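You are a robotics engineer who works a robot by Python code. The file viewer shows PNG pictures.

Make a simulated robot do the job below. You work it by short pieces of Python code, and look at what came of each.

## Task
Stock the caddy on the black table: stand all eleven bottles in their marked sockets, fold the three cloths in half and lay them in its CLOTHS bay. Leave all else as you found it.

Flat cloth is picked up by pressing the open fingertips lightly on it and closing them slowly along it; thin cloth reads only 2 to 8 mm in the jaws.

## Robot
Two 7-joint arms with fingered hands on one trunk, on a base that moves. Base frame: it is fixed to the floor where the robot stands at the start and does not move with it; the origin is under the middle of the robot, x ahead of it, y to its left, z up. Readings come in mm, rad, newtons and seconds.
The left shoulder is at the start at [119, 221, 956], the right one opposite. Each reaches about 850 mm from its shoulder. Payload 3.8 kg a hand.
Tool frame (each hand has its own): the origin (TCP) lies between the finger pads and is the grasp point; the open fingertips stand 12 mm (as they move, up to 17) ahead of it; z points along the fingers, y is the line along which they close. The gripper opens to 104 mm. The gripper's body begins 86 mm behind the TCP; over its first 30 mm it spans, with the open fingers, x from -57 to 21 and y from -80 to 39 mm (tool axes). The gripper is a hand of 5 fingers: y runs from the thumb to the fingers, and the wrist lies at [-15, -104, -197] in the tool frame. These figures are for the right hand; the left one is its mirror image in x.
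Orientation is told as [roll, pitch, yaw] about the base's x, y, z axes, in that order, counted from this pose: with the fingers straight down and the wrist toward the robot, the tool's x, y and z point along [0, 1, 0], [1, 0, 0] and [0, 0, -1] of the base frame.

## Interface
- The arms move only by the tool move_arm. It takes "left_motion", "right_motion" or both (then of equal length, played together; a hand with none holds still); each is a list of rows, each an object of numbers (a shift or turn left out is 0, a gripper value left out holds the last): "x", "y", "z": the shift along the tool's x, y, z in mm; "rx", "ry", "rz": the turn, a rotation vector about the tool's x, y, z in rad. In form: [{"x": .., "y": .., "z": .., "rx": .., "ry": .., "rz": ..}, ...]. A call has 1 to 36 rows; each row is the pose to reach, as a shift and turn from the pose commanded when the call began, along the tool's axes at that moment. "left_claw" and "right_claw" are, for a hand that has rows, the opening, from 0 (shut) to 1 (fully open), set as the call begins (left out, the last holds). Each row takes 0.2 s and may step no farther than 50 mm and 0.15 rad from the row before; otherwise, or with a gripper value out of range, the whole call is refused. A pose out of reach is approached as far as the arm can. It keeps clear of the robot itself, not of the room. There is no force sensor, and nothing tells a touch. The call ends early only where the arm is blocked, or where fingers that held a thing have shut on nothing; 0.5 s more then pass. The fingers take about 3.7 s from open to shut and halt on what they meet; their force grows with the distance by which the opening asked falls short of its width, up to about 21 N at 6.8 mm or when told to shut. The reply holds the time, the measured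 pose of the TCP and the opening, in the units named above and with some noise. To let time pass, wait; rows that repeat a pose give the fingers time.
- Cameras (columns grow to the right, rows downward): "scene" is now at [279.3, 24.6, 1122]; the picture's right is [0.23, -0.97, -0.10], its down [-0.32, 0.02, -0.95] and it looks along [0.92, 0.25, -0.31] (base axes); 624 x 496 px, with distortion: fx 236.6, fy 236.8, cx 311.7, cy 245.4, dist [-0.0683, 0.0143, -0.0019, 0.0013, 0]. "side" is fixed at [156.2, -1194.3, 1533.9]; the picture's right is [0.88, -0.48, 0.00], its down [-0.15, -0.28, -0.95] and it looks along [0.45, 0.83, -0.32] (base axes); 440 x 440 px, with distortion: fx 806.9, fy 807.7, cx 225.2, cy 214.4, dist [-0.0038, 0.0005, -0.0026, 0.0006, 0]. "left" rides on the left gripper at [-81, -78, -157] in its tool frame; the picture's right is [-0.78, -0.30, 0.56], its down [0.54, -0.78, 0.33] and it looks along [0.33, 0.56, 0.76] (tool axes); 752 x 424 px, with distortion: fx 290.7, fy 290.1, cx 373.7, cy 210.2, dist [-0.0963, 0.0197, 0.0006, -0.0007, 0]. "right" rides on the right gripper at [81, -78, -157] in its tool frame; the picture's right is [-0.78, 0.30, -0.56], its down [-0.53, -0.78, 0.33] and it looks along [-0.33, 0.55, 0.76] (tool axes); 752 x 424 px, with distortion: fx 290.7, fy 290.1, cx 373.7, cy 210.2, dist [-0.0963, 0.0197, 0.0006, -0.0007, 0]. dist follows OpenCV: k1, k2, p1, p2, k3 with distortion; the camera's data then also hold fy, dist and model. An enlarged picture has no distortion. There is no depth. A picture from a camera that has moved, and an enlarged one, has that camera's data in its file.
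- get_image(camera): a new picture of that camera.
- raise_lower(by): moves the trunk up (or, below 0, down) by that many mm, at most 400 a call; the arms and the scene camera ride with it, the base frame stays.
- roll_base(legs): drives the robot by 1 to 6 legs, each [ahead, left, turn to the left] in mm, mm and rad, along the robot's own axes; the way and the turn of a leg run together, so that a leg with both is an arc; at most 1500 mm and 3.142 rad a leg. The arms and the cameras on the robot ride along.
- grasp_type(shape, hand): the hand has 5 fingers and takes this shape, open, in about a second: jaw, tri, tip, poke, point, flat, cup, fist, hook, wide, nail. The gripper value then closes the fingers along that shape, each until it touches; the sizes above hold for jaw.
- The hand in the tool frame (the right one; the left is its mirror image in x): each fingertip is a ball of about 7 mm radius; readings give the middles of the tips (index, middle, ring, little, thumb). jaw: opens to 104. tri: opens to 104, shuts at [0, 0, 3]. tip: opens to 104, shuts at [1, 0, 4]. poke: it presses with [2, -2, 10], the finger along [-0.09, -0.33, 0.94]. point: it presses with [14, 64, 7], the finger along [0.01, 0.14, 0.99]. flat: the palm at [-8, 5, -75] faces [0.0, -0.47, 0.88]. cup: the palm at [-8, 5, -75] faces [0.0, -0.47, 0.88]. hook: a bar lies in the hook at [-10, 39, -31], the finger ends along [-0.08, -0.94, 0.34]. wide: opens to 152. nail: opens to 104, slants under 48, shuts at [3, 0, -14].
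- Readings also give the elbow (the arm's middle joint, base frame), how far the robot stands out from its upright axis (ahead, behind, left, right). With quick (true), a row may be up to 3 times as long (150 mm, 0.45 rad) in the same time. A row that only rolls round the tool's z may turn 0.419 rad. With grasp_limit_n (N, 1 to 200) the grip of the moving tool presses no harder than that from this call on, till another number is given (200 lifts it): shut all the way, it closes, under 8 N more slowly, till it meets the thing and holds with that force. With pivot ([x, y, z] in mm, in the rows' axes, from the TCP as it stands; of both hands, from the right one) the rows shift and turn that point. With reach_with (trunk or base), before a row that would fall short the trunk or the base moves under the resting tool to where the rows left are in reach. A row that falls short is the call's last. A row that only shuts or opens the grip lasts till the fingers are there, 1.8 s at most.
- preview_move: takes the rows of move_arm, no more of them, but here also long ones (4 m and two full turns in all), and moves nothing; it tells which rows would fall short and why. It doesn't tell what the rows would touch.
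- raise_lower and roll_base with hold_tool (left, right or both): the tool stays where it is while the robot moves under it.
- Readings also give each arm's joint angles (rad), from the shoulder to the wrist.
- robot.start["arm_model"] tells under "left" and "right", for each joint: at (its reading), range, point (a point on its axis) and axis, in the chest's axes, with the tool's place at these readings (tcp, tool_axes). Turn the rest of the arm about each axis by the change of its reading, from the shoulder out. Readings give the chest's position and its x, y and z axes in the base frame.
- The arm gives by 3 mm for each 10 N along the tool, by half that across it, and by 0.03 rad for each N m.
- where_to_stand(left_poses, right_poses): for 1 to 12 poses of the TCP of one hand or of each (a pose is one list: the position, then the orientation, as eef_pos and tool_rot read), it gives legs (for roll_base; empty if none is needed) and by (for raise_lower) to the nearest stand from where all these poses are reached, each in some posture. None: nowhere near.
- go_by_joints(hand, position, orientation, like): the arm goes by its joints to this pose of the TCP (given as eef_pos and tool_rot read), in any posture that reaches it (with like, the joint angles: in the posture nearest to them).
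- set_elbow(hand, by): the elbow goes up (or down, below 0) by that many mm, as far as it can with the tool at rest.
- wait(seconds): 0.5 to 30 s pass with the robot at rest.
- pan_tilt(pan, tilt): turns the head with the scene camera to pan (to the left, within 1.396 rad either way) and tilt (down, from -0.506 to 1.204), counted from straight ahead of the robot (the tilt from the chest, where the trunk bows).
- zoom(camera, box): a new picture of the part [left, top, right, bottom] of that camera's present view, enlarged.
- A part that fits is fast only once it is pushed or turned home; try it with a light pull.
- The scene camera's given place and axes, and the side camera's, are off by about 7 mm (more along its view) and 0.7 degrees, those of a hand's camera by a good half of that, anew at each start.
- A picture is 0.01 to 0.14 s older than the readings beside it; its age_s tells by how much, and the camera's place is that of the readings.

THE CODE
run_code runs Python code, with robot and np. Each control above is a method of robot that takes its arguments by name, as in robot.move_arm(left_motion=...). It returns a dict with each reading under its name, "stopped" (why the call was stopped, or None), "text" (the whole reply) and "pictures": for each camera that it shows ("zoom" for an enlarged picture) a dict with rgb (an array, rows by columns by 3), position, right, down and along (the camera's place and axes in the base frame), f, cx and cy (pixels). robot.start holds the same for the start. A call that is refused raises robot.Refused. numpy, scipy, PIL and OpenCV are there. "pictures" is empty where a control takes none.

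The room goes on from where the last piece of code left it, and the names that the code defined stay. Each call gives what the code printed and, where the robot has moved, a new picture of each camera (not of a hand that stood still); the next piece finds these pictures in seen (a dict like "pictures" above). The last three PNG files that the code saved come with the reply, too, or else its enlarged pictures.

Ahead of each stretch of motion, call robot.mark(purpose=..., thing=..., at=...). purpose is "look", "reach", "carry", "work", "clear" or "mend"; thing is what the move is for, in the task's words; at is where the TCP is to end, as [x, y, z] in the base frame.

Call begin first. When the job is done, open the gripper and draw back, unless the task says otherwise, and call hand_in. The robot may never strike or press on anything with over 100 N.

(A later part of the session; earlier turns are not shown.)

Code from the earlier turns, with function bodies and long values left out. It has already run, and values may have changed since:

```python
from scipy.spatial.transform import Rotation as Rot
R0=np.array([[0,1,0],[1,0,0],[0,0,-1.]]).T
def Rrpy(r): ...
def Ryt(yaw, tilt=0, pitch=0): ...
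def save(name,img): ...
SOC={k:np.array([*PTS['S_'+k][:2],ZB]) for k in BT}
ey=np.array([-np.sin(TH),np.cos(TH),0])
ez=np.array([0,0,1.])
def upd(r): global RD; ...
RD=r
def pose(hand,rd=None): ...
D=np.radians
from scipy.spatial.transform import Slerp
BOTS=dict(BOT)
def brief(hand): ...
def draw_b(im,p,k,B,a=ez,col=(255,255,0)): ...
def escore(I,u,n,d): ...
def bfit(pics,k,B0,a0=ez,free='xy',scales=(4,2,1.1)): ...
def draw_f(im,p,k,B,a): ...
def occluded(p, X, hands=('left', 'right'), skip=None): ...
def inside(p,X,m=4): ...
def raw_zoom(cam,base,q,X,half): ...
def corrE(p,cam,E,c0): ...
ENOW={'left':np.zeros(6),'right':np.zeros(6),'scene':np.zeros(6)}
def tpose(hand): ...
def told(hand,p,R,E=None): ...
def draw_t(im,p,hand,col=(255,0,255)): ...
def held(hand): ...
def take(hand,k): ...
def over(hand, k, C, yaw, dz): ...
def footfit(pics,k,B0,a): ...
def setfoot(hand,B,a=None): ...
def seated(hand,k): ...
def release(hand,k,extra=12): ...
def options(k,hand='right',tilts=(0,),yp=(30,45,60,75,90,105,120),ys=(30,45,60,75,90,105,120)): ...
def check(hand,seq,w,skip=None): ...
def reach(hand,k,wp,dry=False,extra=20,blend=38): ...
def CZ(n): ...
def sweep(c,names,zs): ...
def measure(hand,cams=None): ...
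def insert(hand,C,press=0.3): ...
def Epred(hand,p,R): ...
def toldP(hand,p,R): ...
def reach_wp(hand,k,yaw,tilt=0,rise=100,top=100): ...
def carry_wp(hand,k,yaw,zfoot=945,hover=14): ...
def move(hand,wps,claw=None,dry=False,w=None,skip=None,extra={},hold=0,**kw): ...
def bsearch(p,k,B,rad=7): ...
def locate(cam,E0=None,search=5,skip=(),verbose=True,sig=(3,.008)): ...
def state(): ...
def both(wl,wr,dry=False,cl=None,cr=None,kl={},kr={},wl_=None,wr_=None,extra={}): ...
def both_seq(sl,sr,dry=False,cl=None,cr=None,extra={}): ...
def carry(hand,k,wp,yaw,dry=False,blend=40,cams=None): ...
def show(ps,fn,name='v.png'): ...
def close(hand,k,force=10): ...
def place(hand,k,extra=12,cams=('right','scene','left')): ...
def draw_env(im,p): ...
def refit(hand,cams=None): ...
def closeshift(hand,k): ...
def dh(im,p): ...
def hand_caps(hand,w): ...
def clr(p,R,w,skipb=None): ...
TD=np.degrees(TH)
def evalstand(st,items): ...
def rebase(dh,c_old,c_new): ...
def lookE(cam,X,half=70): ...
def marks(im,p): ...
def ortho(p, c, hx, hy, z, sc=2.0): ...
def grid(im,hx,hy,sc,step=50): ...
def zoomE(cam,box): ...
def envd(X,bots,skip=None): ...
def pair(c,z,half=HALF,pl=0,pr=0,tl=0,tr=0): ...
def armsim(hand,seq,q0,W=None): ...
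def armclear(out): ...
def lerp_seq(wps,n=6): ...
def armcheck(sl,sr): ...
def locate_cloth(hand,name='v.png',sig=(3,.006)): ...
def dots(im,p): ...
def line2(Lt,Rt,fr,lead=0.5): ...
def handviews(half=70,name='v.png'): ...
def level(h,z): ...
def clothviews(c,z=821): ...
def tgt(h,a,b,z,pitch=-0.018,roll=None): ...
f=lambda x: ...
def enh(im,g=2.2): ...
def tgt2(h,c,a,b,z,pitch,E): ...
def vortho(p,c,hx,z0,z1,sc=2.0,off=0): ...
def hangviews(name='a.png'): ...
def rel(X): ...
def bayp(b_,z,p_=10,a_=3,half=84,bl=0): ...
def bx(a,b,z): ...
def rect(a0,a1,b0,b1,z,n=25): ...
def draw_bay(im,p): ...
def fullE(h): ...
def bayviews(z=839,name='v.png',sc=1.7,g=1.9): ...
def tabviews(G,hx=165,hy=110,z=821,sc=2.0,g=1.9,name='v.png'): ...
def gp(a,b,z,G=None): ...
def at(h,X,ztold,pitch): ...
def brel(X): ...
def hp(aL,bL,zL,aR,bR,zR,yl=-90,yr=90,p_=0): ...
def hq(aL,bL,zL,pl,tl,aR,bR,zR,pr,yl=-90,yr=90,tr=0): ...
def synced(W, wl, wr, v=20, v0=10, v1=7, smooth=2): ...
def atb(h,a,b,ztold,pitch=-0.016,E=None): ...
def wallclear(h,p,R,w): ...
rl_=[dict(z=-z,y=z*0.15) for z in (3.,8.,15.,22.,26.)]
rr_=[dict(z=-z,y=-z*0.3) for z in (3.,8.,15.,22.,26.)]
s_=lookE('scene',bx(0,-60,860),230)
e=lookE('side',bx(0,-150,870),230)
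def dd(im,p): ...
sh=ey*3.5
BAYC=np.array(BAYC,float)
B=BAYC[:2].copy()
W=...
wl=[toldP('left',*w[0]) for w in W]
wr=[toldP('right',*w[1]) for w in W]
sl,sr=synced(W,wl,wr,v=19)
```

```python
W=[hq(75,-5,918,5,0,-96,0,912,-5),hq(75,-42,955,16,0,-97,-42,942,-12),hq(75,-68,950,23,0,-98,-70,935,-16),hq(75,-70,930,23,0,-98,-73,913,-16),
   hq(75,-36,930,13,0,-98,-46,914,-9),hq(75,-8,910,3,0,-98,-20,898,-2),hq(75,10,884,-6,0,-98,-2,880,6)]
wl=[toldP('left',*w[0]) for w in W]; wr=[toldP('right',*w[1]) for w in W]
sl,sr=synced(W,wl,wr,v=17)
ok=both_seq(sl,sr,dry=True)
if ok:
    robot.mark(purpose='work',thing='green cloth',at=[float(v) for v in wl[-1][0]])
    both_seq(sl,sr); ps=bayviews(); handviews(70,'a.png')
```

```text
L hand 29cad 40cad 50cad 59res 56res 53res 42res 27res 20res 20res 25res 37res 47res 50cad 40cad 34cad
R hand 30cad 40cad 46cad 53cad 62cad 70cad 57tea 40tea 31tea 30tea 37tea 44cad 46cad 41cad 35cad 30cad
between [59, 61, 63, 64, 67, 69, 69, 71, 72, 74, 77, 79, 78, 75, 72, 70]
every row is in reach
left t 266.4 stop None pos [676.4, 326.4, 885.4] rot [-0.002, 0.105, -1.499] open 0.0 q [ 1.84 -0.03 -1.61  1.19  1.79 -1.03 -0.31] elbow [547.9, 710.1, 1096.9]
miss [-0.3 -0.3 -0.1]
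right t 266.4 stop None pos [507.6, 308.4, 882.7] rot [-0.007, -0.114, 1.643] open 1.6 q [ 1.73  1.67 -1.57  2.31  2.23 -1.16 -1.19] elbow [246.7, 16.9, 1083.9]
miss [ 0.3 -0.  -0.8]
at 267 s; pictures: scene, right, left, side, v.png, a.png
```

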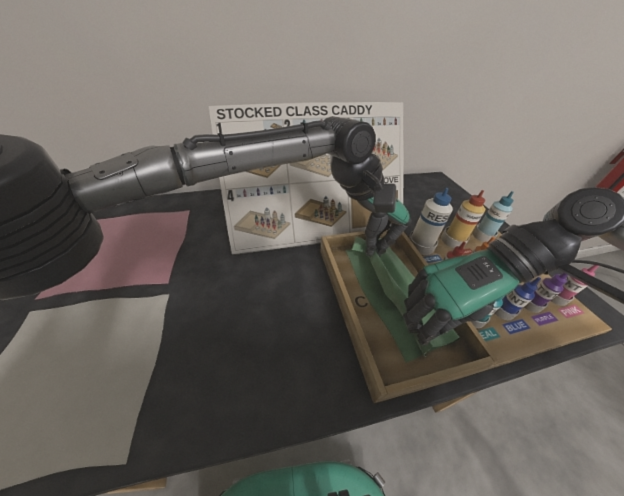

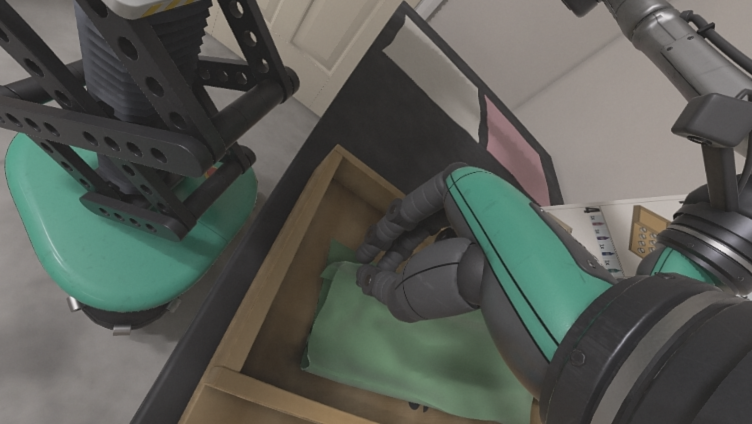

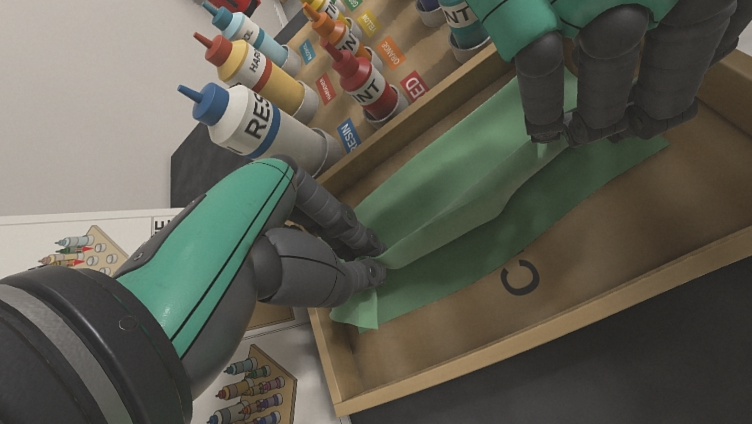

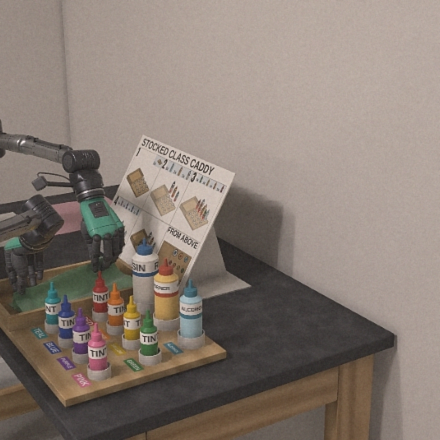

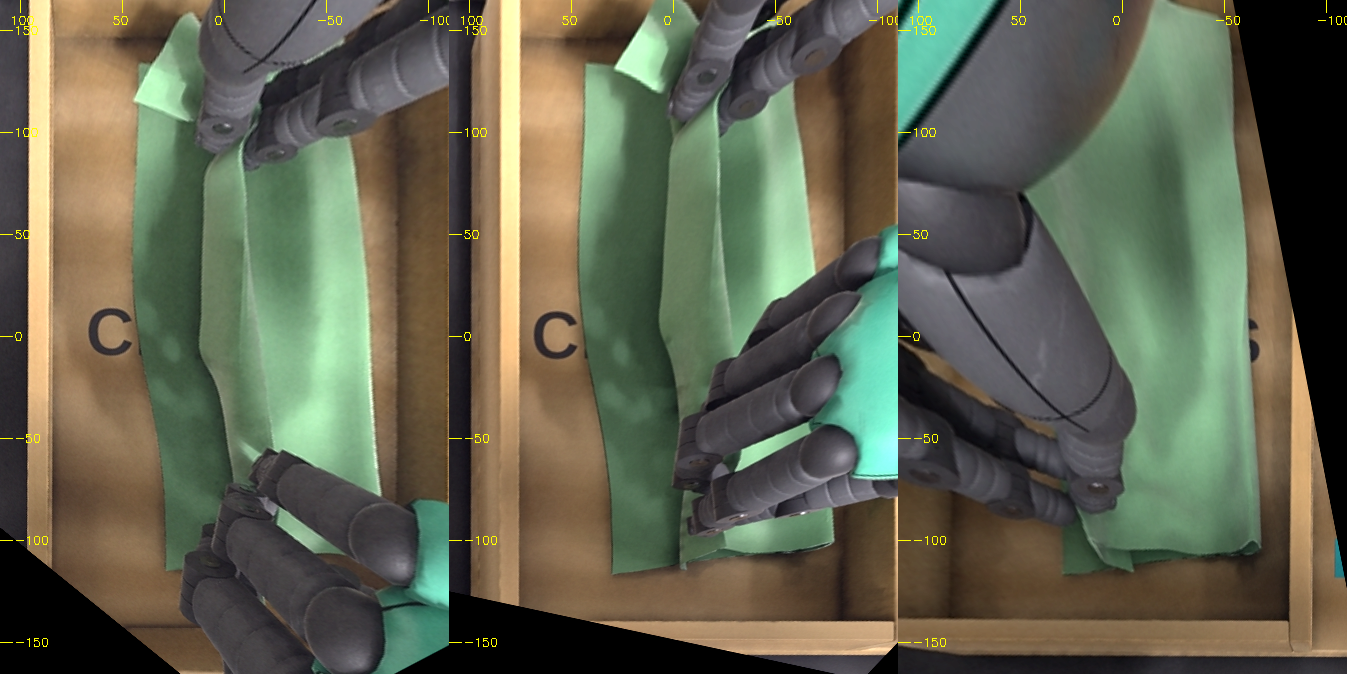

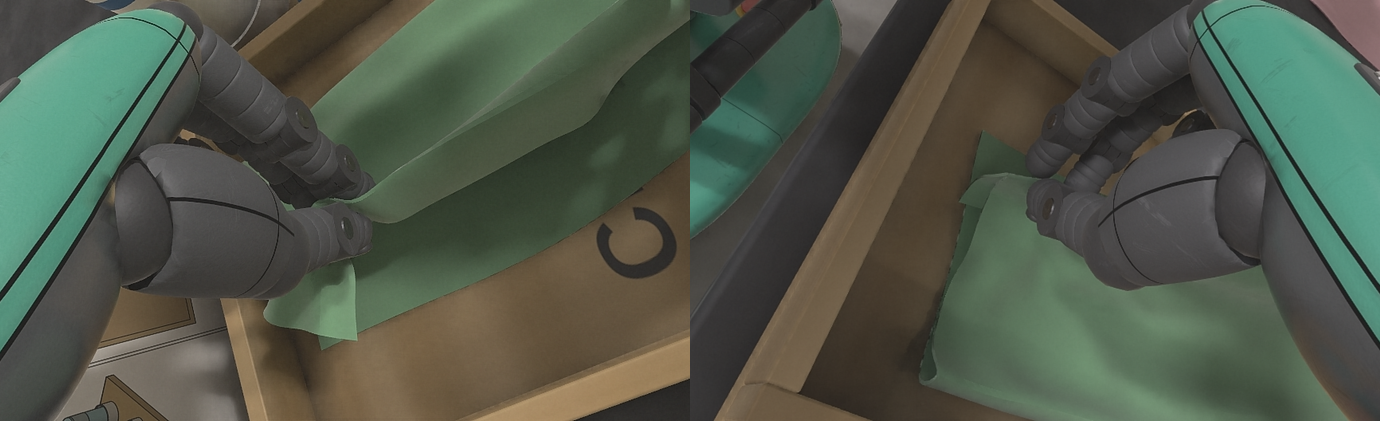

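```python
Lp,Rp=hq(75,30,882,-18,0,-98,16,880,24)
sl,sr=line2(toldP('left',*Lp),toldP('right',*Rp),[0.25,0.55,0.85,1.0],lead=1.0)
ok=both_seq(sl,sr,dry=True); armcheck(sl,sr)
if ok:
    robot.mark(purpose='work',thing='green cloth',at=[float(v) for v in sl[-1][0]])
    both_seq(sl,sr); ps=bayviews(); handviews(70,'a.png')
```

```text
L hand 33cad 32cad 31cad 31cad
R hand 29cad 28cad 21tea 16tea
between [69, 69, 69, 69]
every row is in reach
left arm 175car end elbow [ 541.5  681.3 1110.3] [ 1.89 -0.13 -1.65  1.06  1.82 -1.22 -0.33]
right arm 44tea end elbow [ 237.8   17.2 1080.8] [ 1.69  1.7  -1.69  2.22  2.55 -1.09 -1.53]
left t 267.8 stop None pos [675.2, 346.5, 883.2] rot [-0.007, 0.309, -1.51] open 0.0 q [ 1.88 -0.13 -1.64  1.06  1.81 -1.23 -0.33] elbow [542.1, 681.9, 1107.9]
miss [-0.   0.2 -0.3]
right t 267.8 stop None pos [506.0, 326.3, 884.0] rot [-0.002, -0.436, 1.637] open 1.6 q [ 1.67  1.7  -1.67  2.22  2.56 -1.09 -1.53] elbow [237.0, 17.1, 1082.0]
miss [ 0.1 -0.1  0.6]
at 268 s; pictures: scene, right, left, side, v.png, a.png
```

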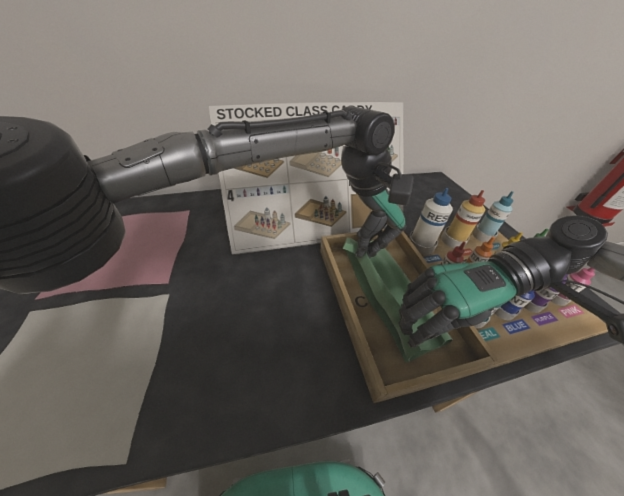

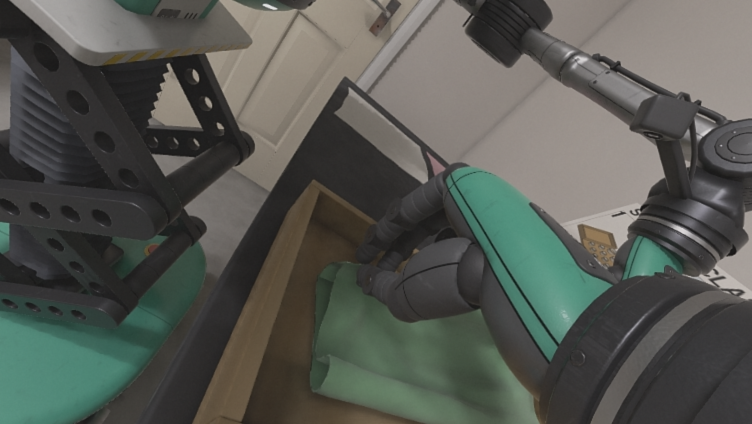

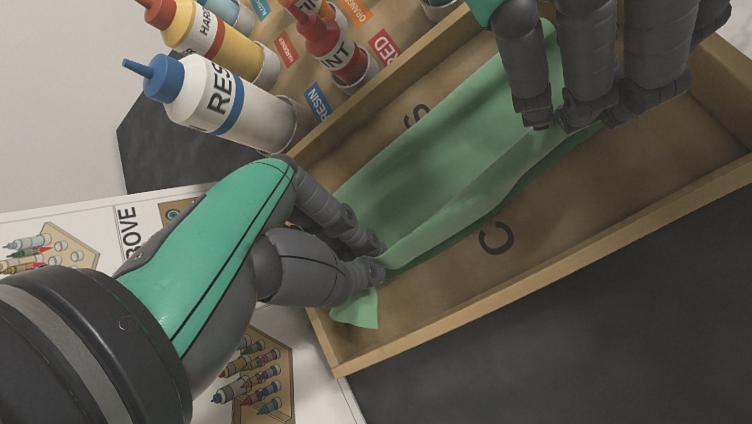

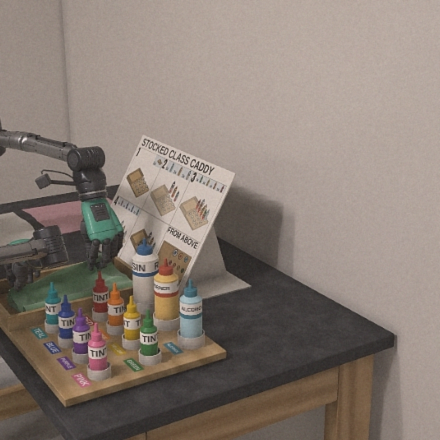

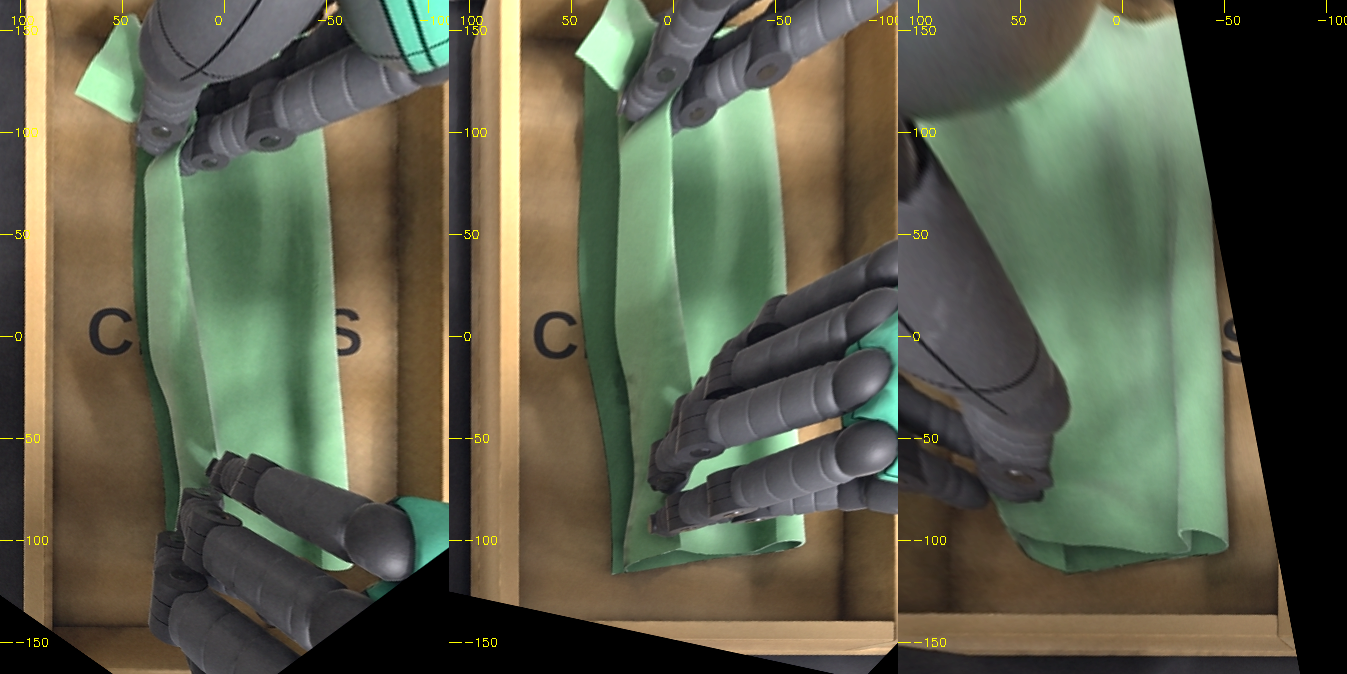

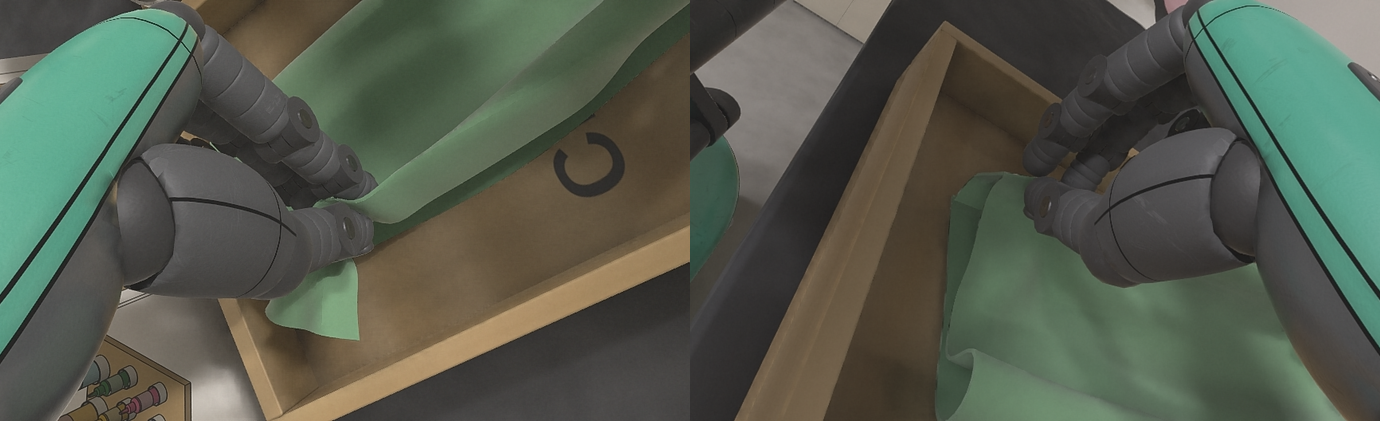

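```python
W=[hq(75,20,874,-12,0,-98,4,874,15),hq(75,10,863,-5,0,-98,-7,865,6),hq(75,3,855,0,0,-98,-14,857,0)]
wl=[toldP('left',*w[0]) for w in W]; wr=[toldP('right',*w[1]) for w in W]
sl,sr=synced(W,wl,wr,v=10,v0=7,v1=6)
ok=both_seq(sl,sr,dry=True); armcheck(sl,sr)
if ok:
    robot.mark(purpose='work',thing='green cloth',at=[float(v) for v in sl[-1][0]])
    both_seq(sl,sr); ps=bayviews(); handviews(70,'a.png')
```

```text
L hand 28cad 23cad 16cad 10cad 6cad
R hand 23tea 22cad 18cad 12cad 8cad
between [68, 68, 67, 67, 68]
every row is in reach
left arm 144cad end elbow [ 549.8  725.3 1069.6] [ 1.74  0.02 -1.6   1.24  1.75 -0.9  -0.35]
right arm 53tea end elbow [ 251.1   16.9 1083. ] [ 1.69  1.66 -1.57  2.32  2.1  -1.16 -1.14]
left t 269.1 stop None pos [677.2, 319.5, 857.2] rot [0.0, -0.007, -1.506] open 0.0 q [ 1.73  0.03 -1.59  1.25  1.73 -0.91 -0.34] elbow [550.1, 725.9, 1067.0]
miss [ 0.1 -0.2  0.6]
right t 269.1 stop None pos [508.8, 296.3, 860.2] rot [-0.009, -0.012, 1.639] open 1.6 q [ 1.66  1.66 -1.54  2.32  2.1  -1.16 -1.14] elbow [251.0, 17.0, 1084.0]
miss [ 0.6 -0.1 -0.3]
at 269 s; pictures: scene, right, left, side, v.png, a.png
```

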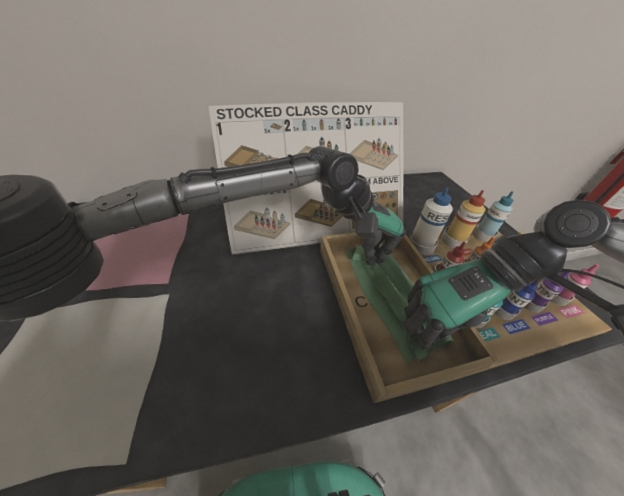

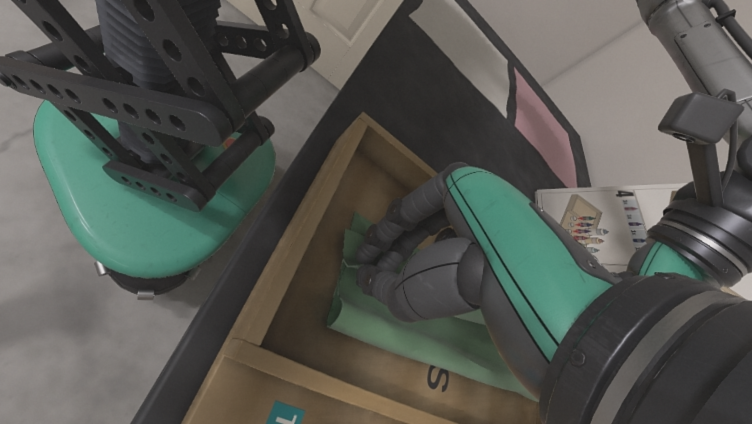

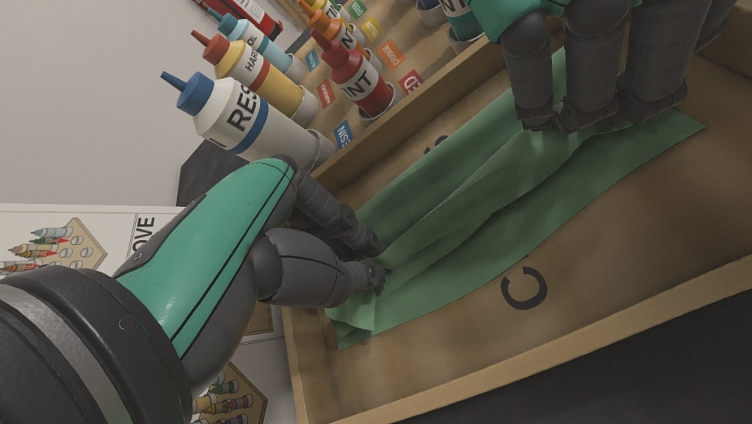

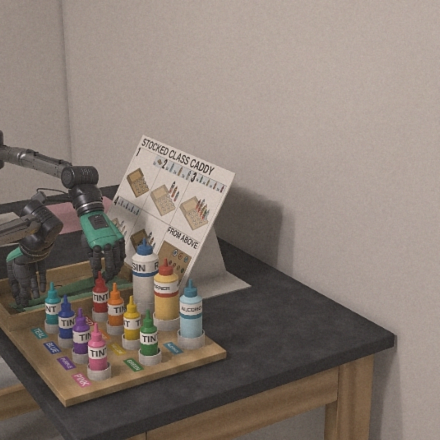

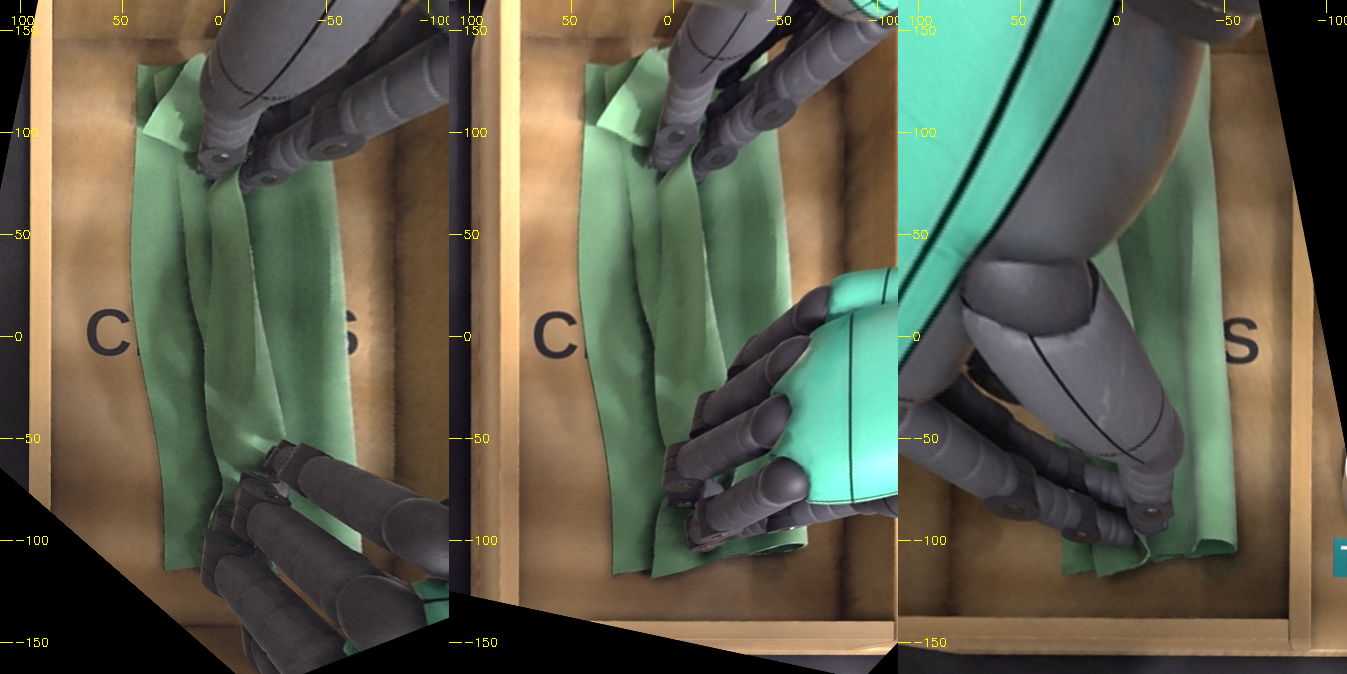

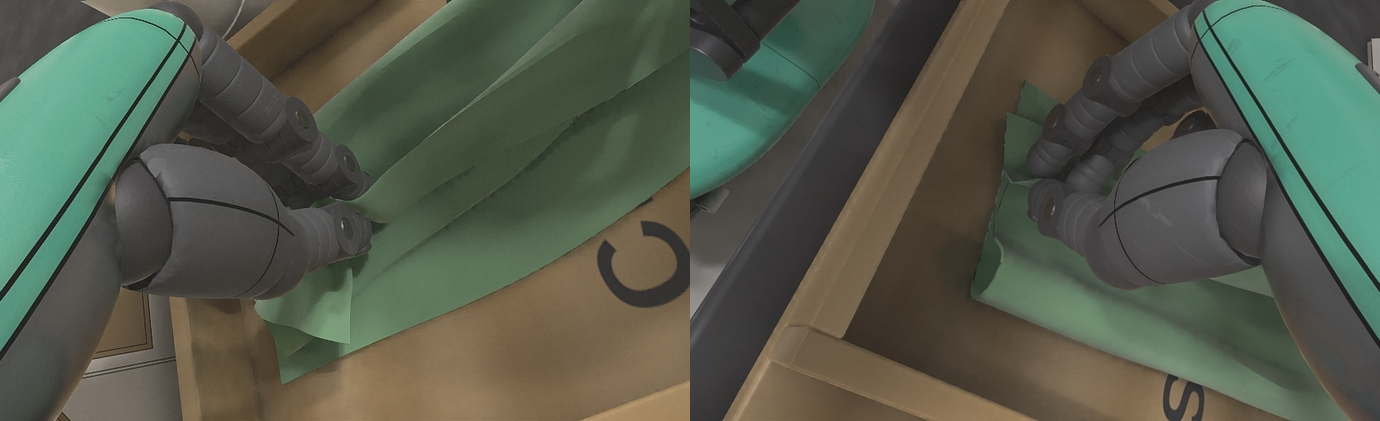

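```python
W=[hq(74,14,915,0,0,-99,4,915,0),hq(71,70,975,0,0,-102,68,975,0),hq(66,170,968,0,0,-107,170,968,0),hq(62,272,905,0,0,-111,272,905,0),hq(60,342,846,-6,0,-113,342,848,6)]
wl=[toldP('left',*w[0]) for w in W]; wr=[toldP('right',*w[1]) for w in W]
sl,sr=synced(W,wl,wr,v=32,v0=10,v1=8)
ok=both_seq(sl,sr,dry=True); armcheck(sl,sr); print(np.linalg.norm(pose('left')[0]-pose('right')[0]),[round(float(np.linalg.norm(a[0]-b[0])),1) for a,b in zip(sl,sr)])
if ok:
    robot.mark(purpose='mend',thing='green cloth',at=[float(v) for v in sl[-1][0]])
    both_seq(sl,sr); G1=bx(-8,260,0); ps=tabviews(G1,150,160,sc=1.5)
```

```text
L hand 12cad 30cad 51cad 72cad 87cad 94cad 95cad 96cad 106cad 118cad 106tab 86tab 66tab 46tab 25tab 14tab
R hand 13cad 30cad 45cad 66cad 88cad 94cad 95cad 96cad 106cad 118cad 105tab 84tab 65tab 45tab 25tab 15tab
between [68, 67, 66, 64, 63, 62, 62, 63, 63, 64, 64, 65, 65, 64, 64, 63]
every row is in reach
left arm 156cad end elbow [ 432.5  987.8 1065.6] [ 1.67  1.05 -1.53  1.97  1.82 -1.1  -0.65]
right arm 48tea end elbow [ 522.4  199.9 1064.1] [ 1.73  0.47 -1.69  2.24  1.32 -0.73  0.18]
170.0170579677228 [170.1, 170.2, 170.5, 170.7, 170.9, 171.4, 172.2, 173.2, 174.0, 174.8, 175.5, 176.1, 176.2, 176.2, 176.1, 175.9]
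left t 272.8 stop None pos [640.4, 657.1, 848.7] rot [-0.005, 0.101, -1.51] open 0.0 q [ 1.65  1.04 -1.49  1.96  1.81 -1.11 -0.65] elbow [431.9, 988.1, 1062.1]
miss [0.1 0.7 0.9]
right t 272.8 stop None pos [462.9, 652.4, 850.7] rot [0.011, -0.115, 1.639] open 1.6 q [ 1.73  0.47 -1.69  2.24  1.32 -0.74  0.18] elbow [523.0, 201.1, 1064.0]
miss [-1.6  0.8 -0.2]
at 273 s; pictures: scene, right, left, side, v.png
```

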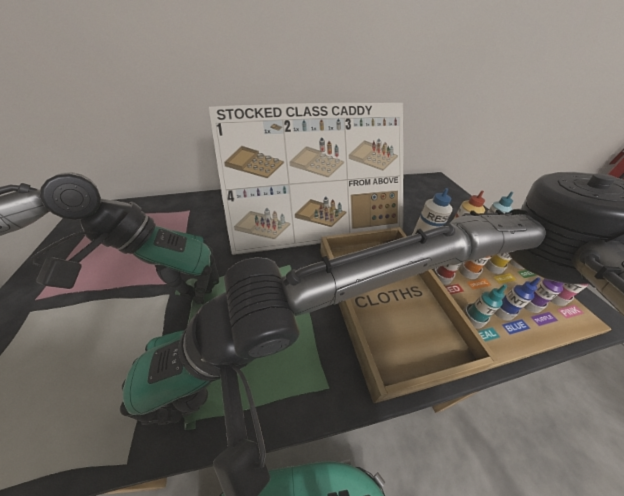

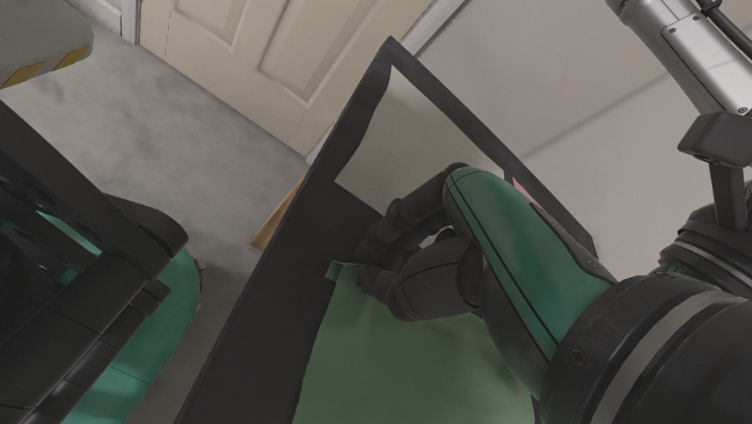

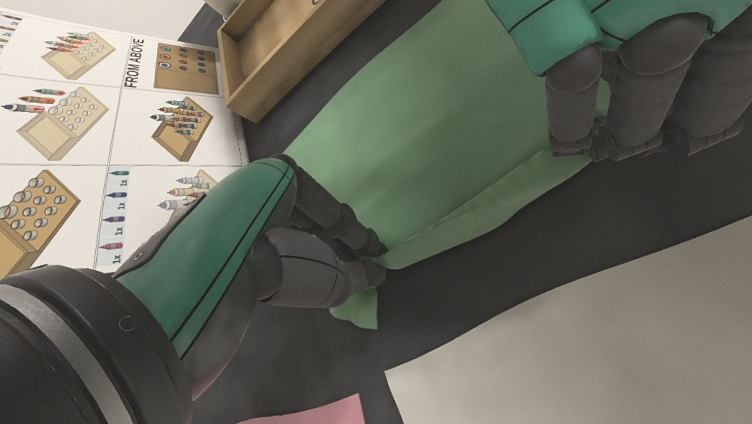

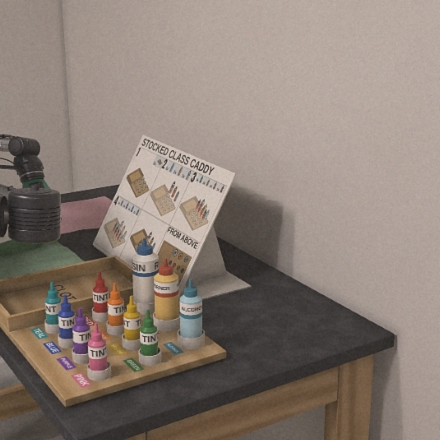

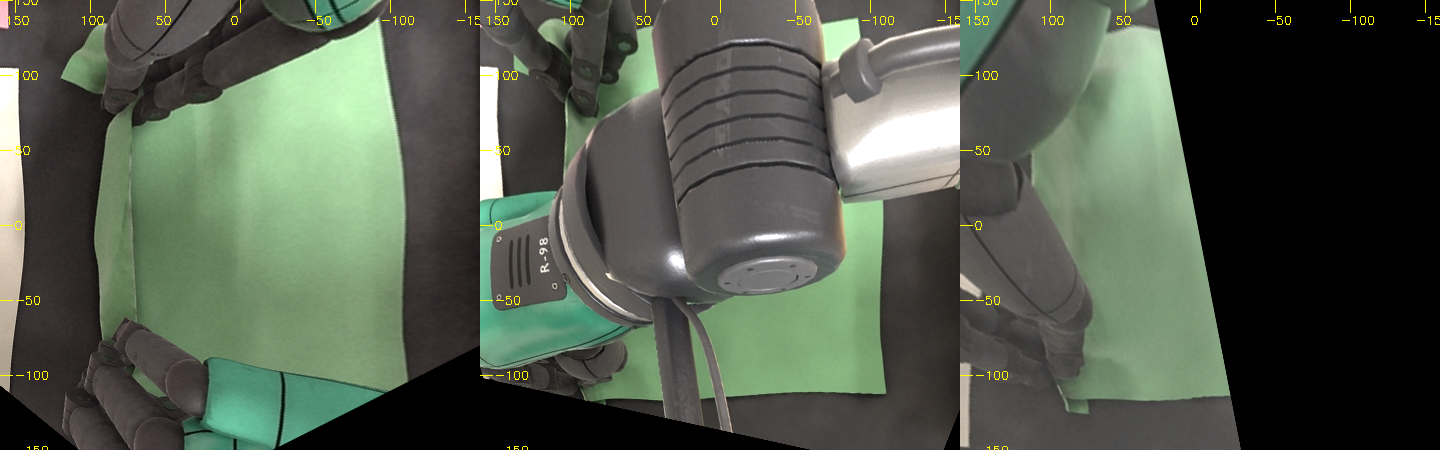

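```python
def att(h,X,ztold,pitch,yaw=None,E=None):
    R=Ryt(D(TD+(yaw if yaw is not None else (-90 if h=='left' else 90))),0,0); Xq=np.array([X[0],X[1],835.]); E=Epred(h,Xq,R) if E is None else E
    p=Xq-E[:3]; p[2]=ztold; r=Rot.from_matrix(Rot.from_rotvec(-E[3:]).as_matrix()@R@R0.T).as_euler('xyz'); r[1]=pitch
    return p,Rrpy(r)
Lh=att('left',gp(98,24,0,G1),853,-0.014,yaw=-87); Rh=att('right',gp(-80,15,0,G1),857,-0.014)
sl,sr=[],[]
for h,(p1,R1),sq in(('left',Lh,sl),('right',Rh,sr)):
    p0,R0_=pose(h)
    for u,dz in zip([0,0,0.03,0.2,0.5,0.78,0.95,1],[0,4,15,27,32,27,14,None]):
        p=p0+(p1-p0)*u; p[2]=p1[2] if dz is None else p0[2]+dz
        sq.append((p,Slerp([0,1],Rot.from_matrix([R0_,R1]))(u).as_matrix()))
ok=both_seq(sl,sr,dry=True,cl=43/104,cr=43/104); armcheck(sl,sr)
if ok:
    robot.mark(purpose='reach',thing='green cloth',at=[float(v) for v in Lh[0]])
    both_seq(sl,sr,cl=43/104,cr=43/104); print(ENOW); ps=tabviews(G1,150,160,sc=1.5)
```

```text
L hand 12tab 14tab 22tab 34tab 44tab 42tab 29tab 19tab
R hand 13tab 15tab 23tab 35tab 44tab 43tab 30tab 23tab
between [65, 65, 65, 65, 65, 66, 66, 64]
every row is in reach
left arm 152tab end elbow [ 463.8  959.6 1053.5] [ 1.62  0.9  -1.48  1.84  1.82 -1.   -0.61]
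right arm 49tea end elbow [ 498.2  152.8 1076.8] [ 1.77  0.65 -1.66  2.27  1.53 -0.85 -0.05]
left t 275.7 stop None pos [674.4, 599.7, 852.2] rot [-0.004, -0.012, -1.45] open 43.1 q [ 1.64  0.9  -1.49  1.84  1.83 -0.99 -0.6 ] elbow [465.1, 958.8, 1055.0]
miss [ 0.5 -0.9 -0.8]
right t 275.7 stop None pos [493.0, 585.5, 856.7] rot [0.009, -0.019, 1.64] open 44.0 q [ 1.78  0.66 -1.66  2.27  1.54 -0.84 -0.05] elbow [498.0, 151.1, 1078.0]
miss [-0.2 -0.8 -0.3]
{'left': array([ 1.572, -1.029, -2.041,  0.005, -0.004, -0.   ]), 'right': array([ 5.151, -6.945, -2.841, -0.013, -0.01 , -0.005]), 'scene': array([0., 0., 0., 0., 0., 0.]), 'side': array([0., 0., 0., 0., 0., 0.])}
at 276 s; pictures: scene, right, left, side, v.png
```

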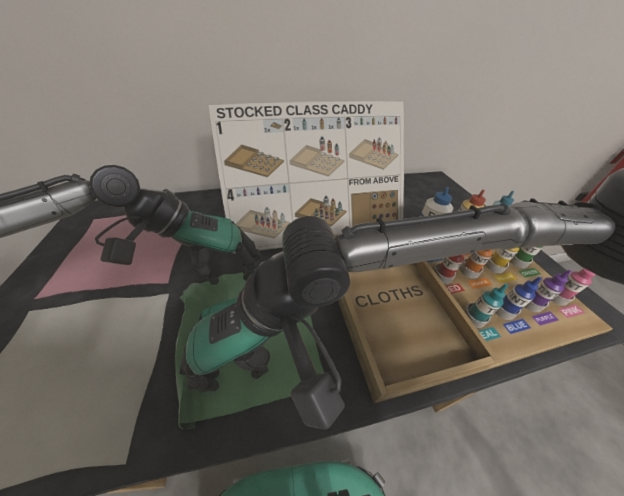

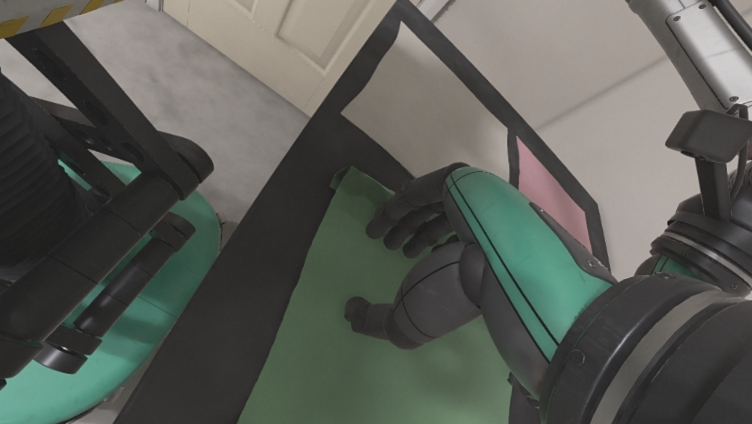

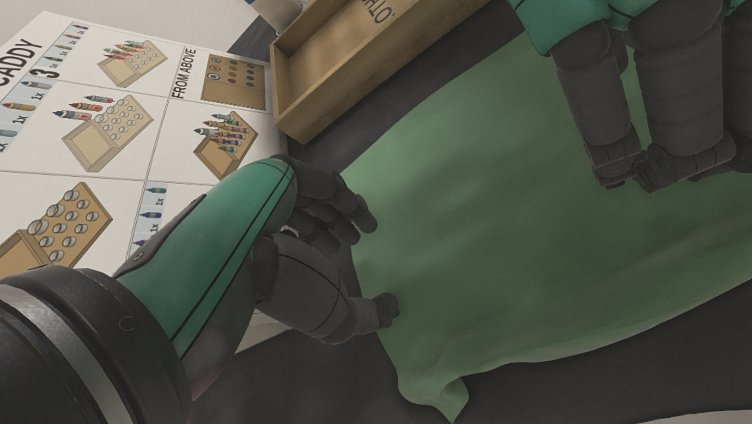

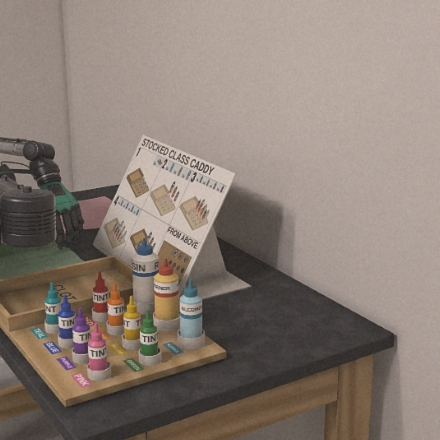

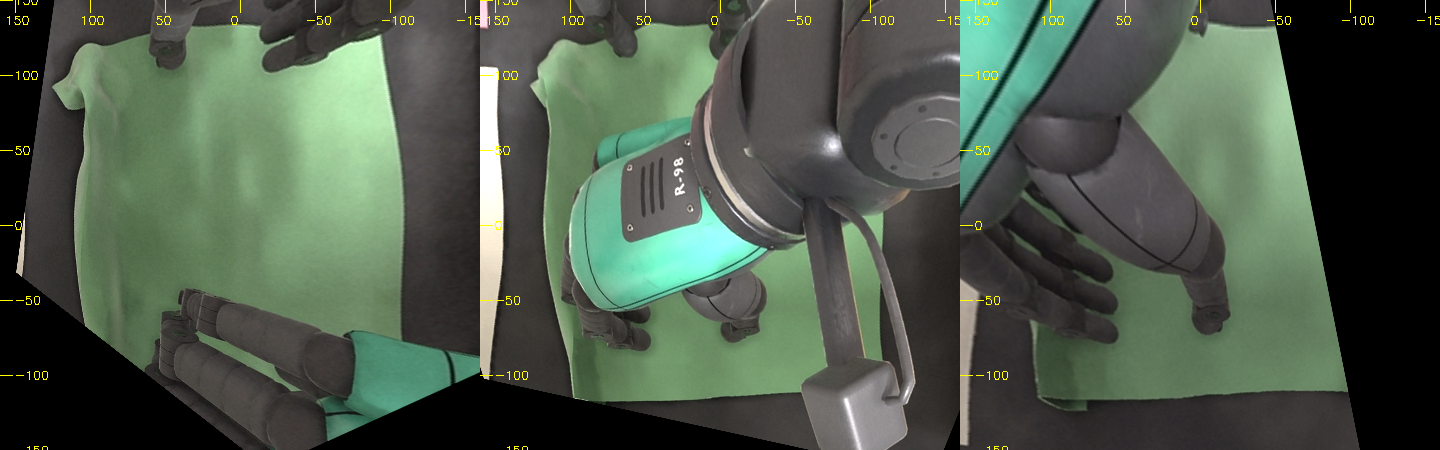

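```python
Es={k:v.copy() for k,v in ENOW.items()}
Lt=att('left',gp(98,25.5,0,G1),828.0,-0.013,yaw=-87); Rt=att('right',gp(-80,17,0,G1),832.4,-0.014)
sl,sr=line2(Lt,Rt,[0.35,0.68,0.9,1.0],lead=0.68)
both_seq(sl,sr); print(RD['left_fingertips'],RD['right_fingertips'])
def tipviews(G,name='v.png',hx=150,hy=160,sc=1.5,z=821):
    X=G+ez*825; ps=[lookE('left',X,170),lookE('scene',X,150),lookE('right',X,170)]; ims=[]
    for p in ps:
        p=dict(p); im=np.ascontiguousarray(p['rgb']).copy(); draw_t(im,p,'left'); draw_t(im,p,'right'); p['rgb']=im
        ims.append(grid(enh(ortho(p,G,hx,hy,z,sc),1.7),hx,hy,sc))
    save(name,np.hstack(ims)); return ps
ps=tipviews(G1)
```

```text
left t 277.0 stop None pos [673.4, 602.8, 829.7] rot [-0.004, -0.012, -1.459] open 43.4 q [ 1.6   0.9  -1.5   1.83  1.81 -0.96 -0.64] elbow [463.1, 960.1, 1044.9]
miss [-0.4  0.7  1.7]
right t 277.0 stop None pos [492.6, 588.9, 834.8] rot [0.002, -0.012, 1.642] open 43.7 q [ 1.74  0.64 -1.7   2.26  1.47 -0.81 -0.04] elbow [501.0, 155.9, 1067.1]
miss [-0.5  0.6  2.4]
[[-5.4, 28.4, 4.2], [11.0, 27.4, 4.8], [27.2, 29.3, 0.1], [42.0, 30.8, -11.9], [-0.2, -30.3, 3.1]] [[6.2, 28.0, 3.8], [-11.4, 28.3, 4.2], [-27.0, 28.7, 0.8], [-42.1, 31.1, -12.2], [0.0, -30.2, 2.5]]
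at 277 s; pictures: scene, right, left, side, v.png
```

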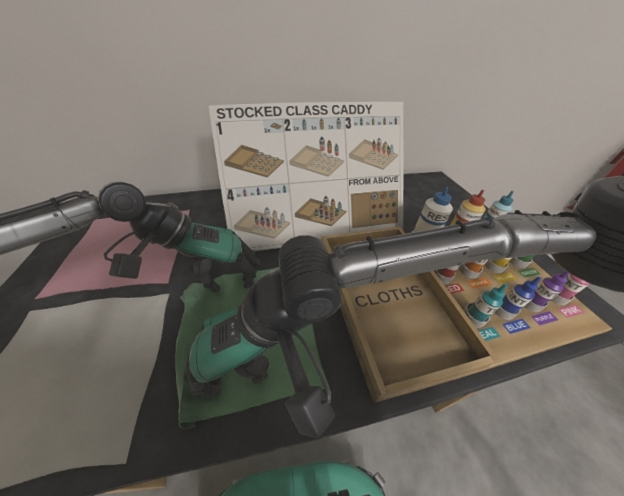

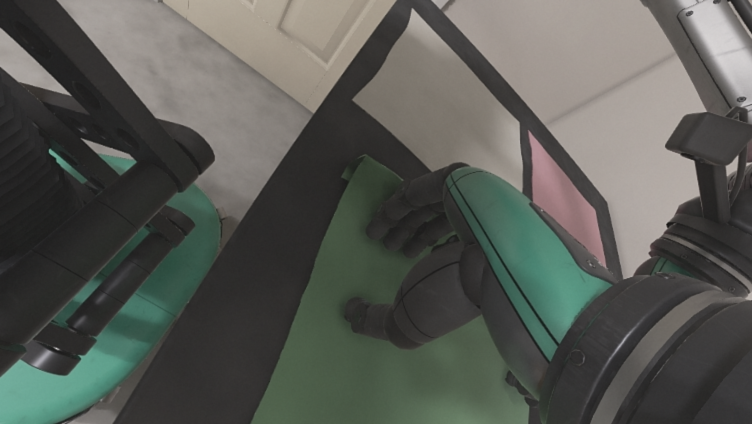

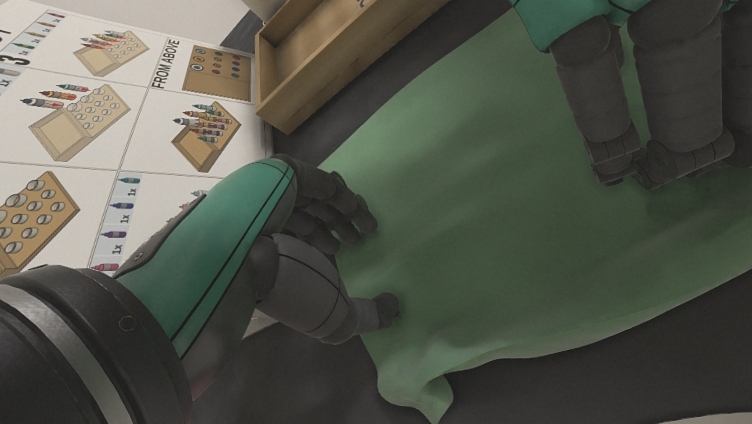

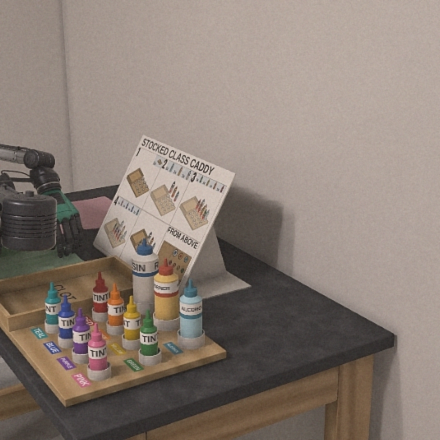

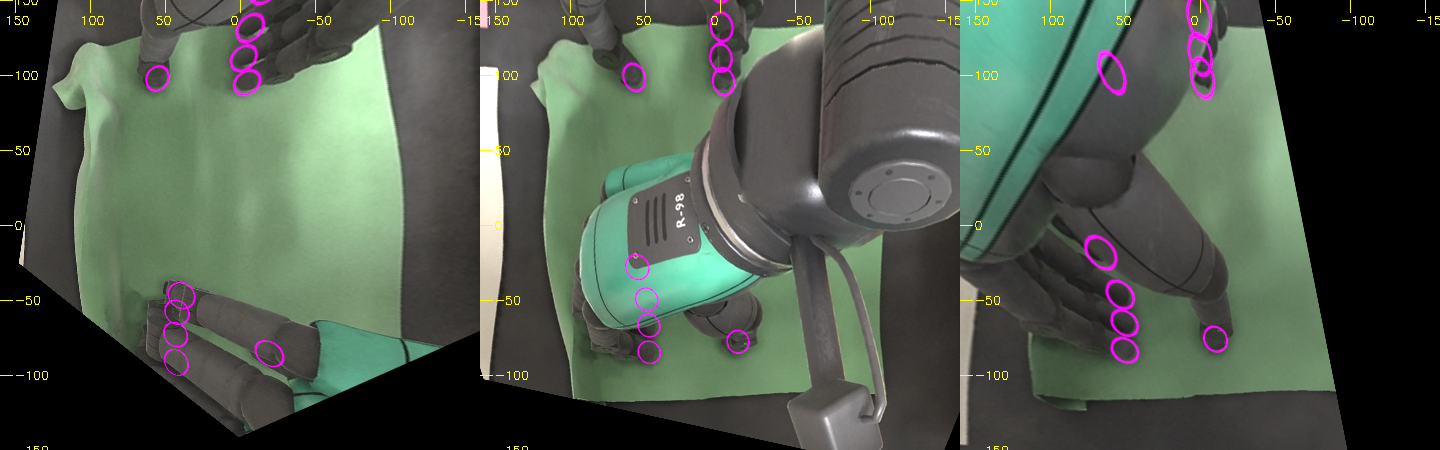

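```python
robot.mark(purpose='work',thing='green cloth',at=[float(v) for v in Lt[0]])
rw=[dict(z=z) for z in (0,0.2,0.4,0.6,0.6,0.6)]
upd(robot.move_arm(left_motion=rw,right_motion=rw,left_claw=16/104,right_claw=16/104))
brief('left');brief('right');print(RD['left_fingertips'],RD['right_fingertips'])
handviews(45,'a.png'); ps=tipviews(G1)
```

```text
left t 279.2 stop stopped in row 3 (right hand): the held thing left the tool; the commanded pose is now the measured one pos [673.4, 602.8, 829.3] rot [-0.003, -0.012, -1.461] open 9.3 q [ 1.6   0.9  -1.5   1.83  1.81 -0.96 -0.64] elbow [463.1, 960.1, 1044.9]
right t 279.2 stop stopped in row 3 (right hand): the held thing left the tool; the commanded pose is now the measured one pos [492.6, 589.7, 834.4] rot [0.002, -0.012, 1.642] open 12.4 q [ 1.74  0.64 -1.7   2.26  1.46 -0.81 -0.04] elbow [501.0, 157.0, 1067.1]
[[-6.1, 9.5, 2.7], [10.7, 10.2, 3.1], [26.7, 5.9, 1.0], [43.1, 7.7, -11.6], [0.2, -10.0, 1.9]] [[5.7, 10.5, 2.8], [-10.4, 12.4, 2.7], [-26.9, 9.6, -0.2], [-42.7, 10.3, -11.8], [-0.2, -10.0, 2.2]]
at 279 s; pictures: scene, right, left, side, a.png, v.png
```

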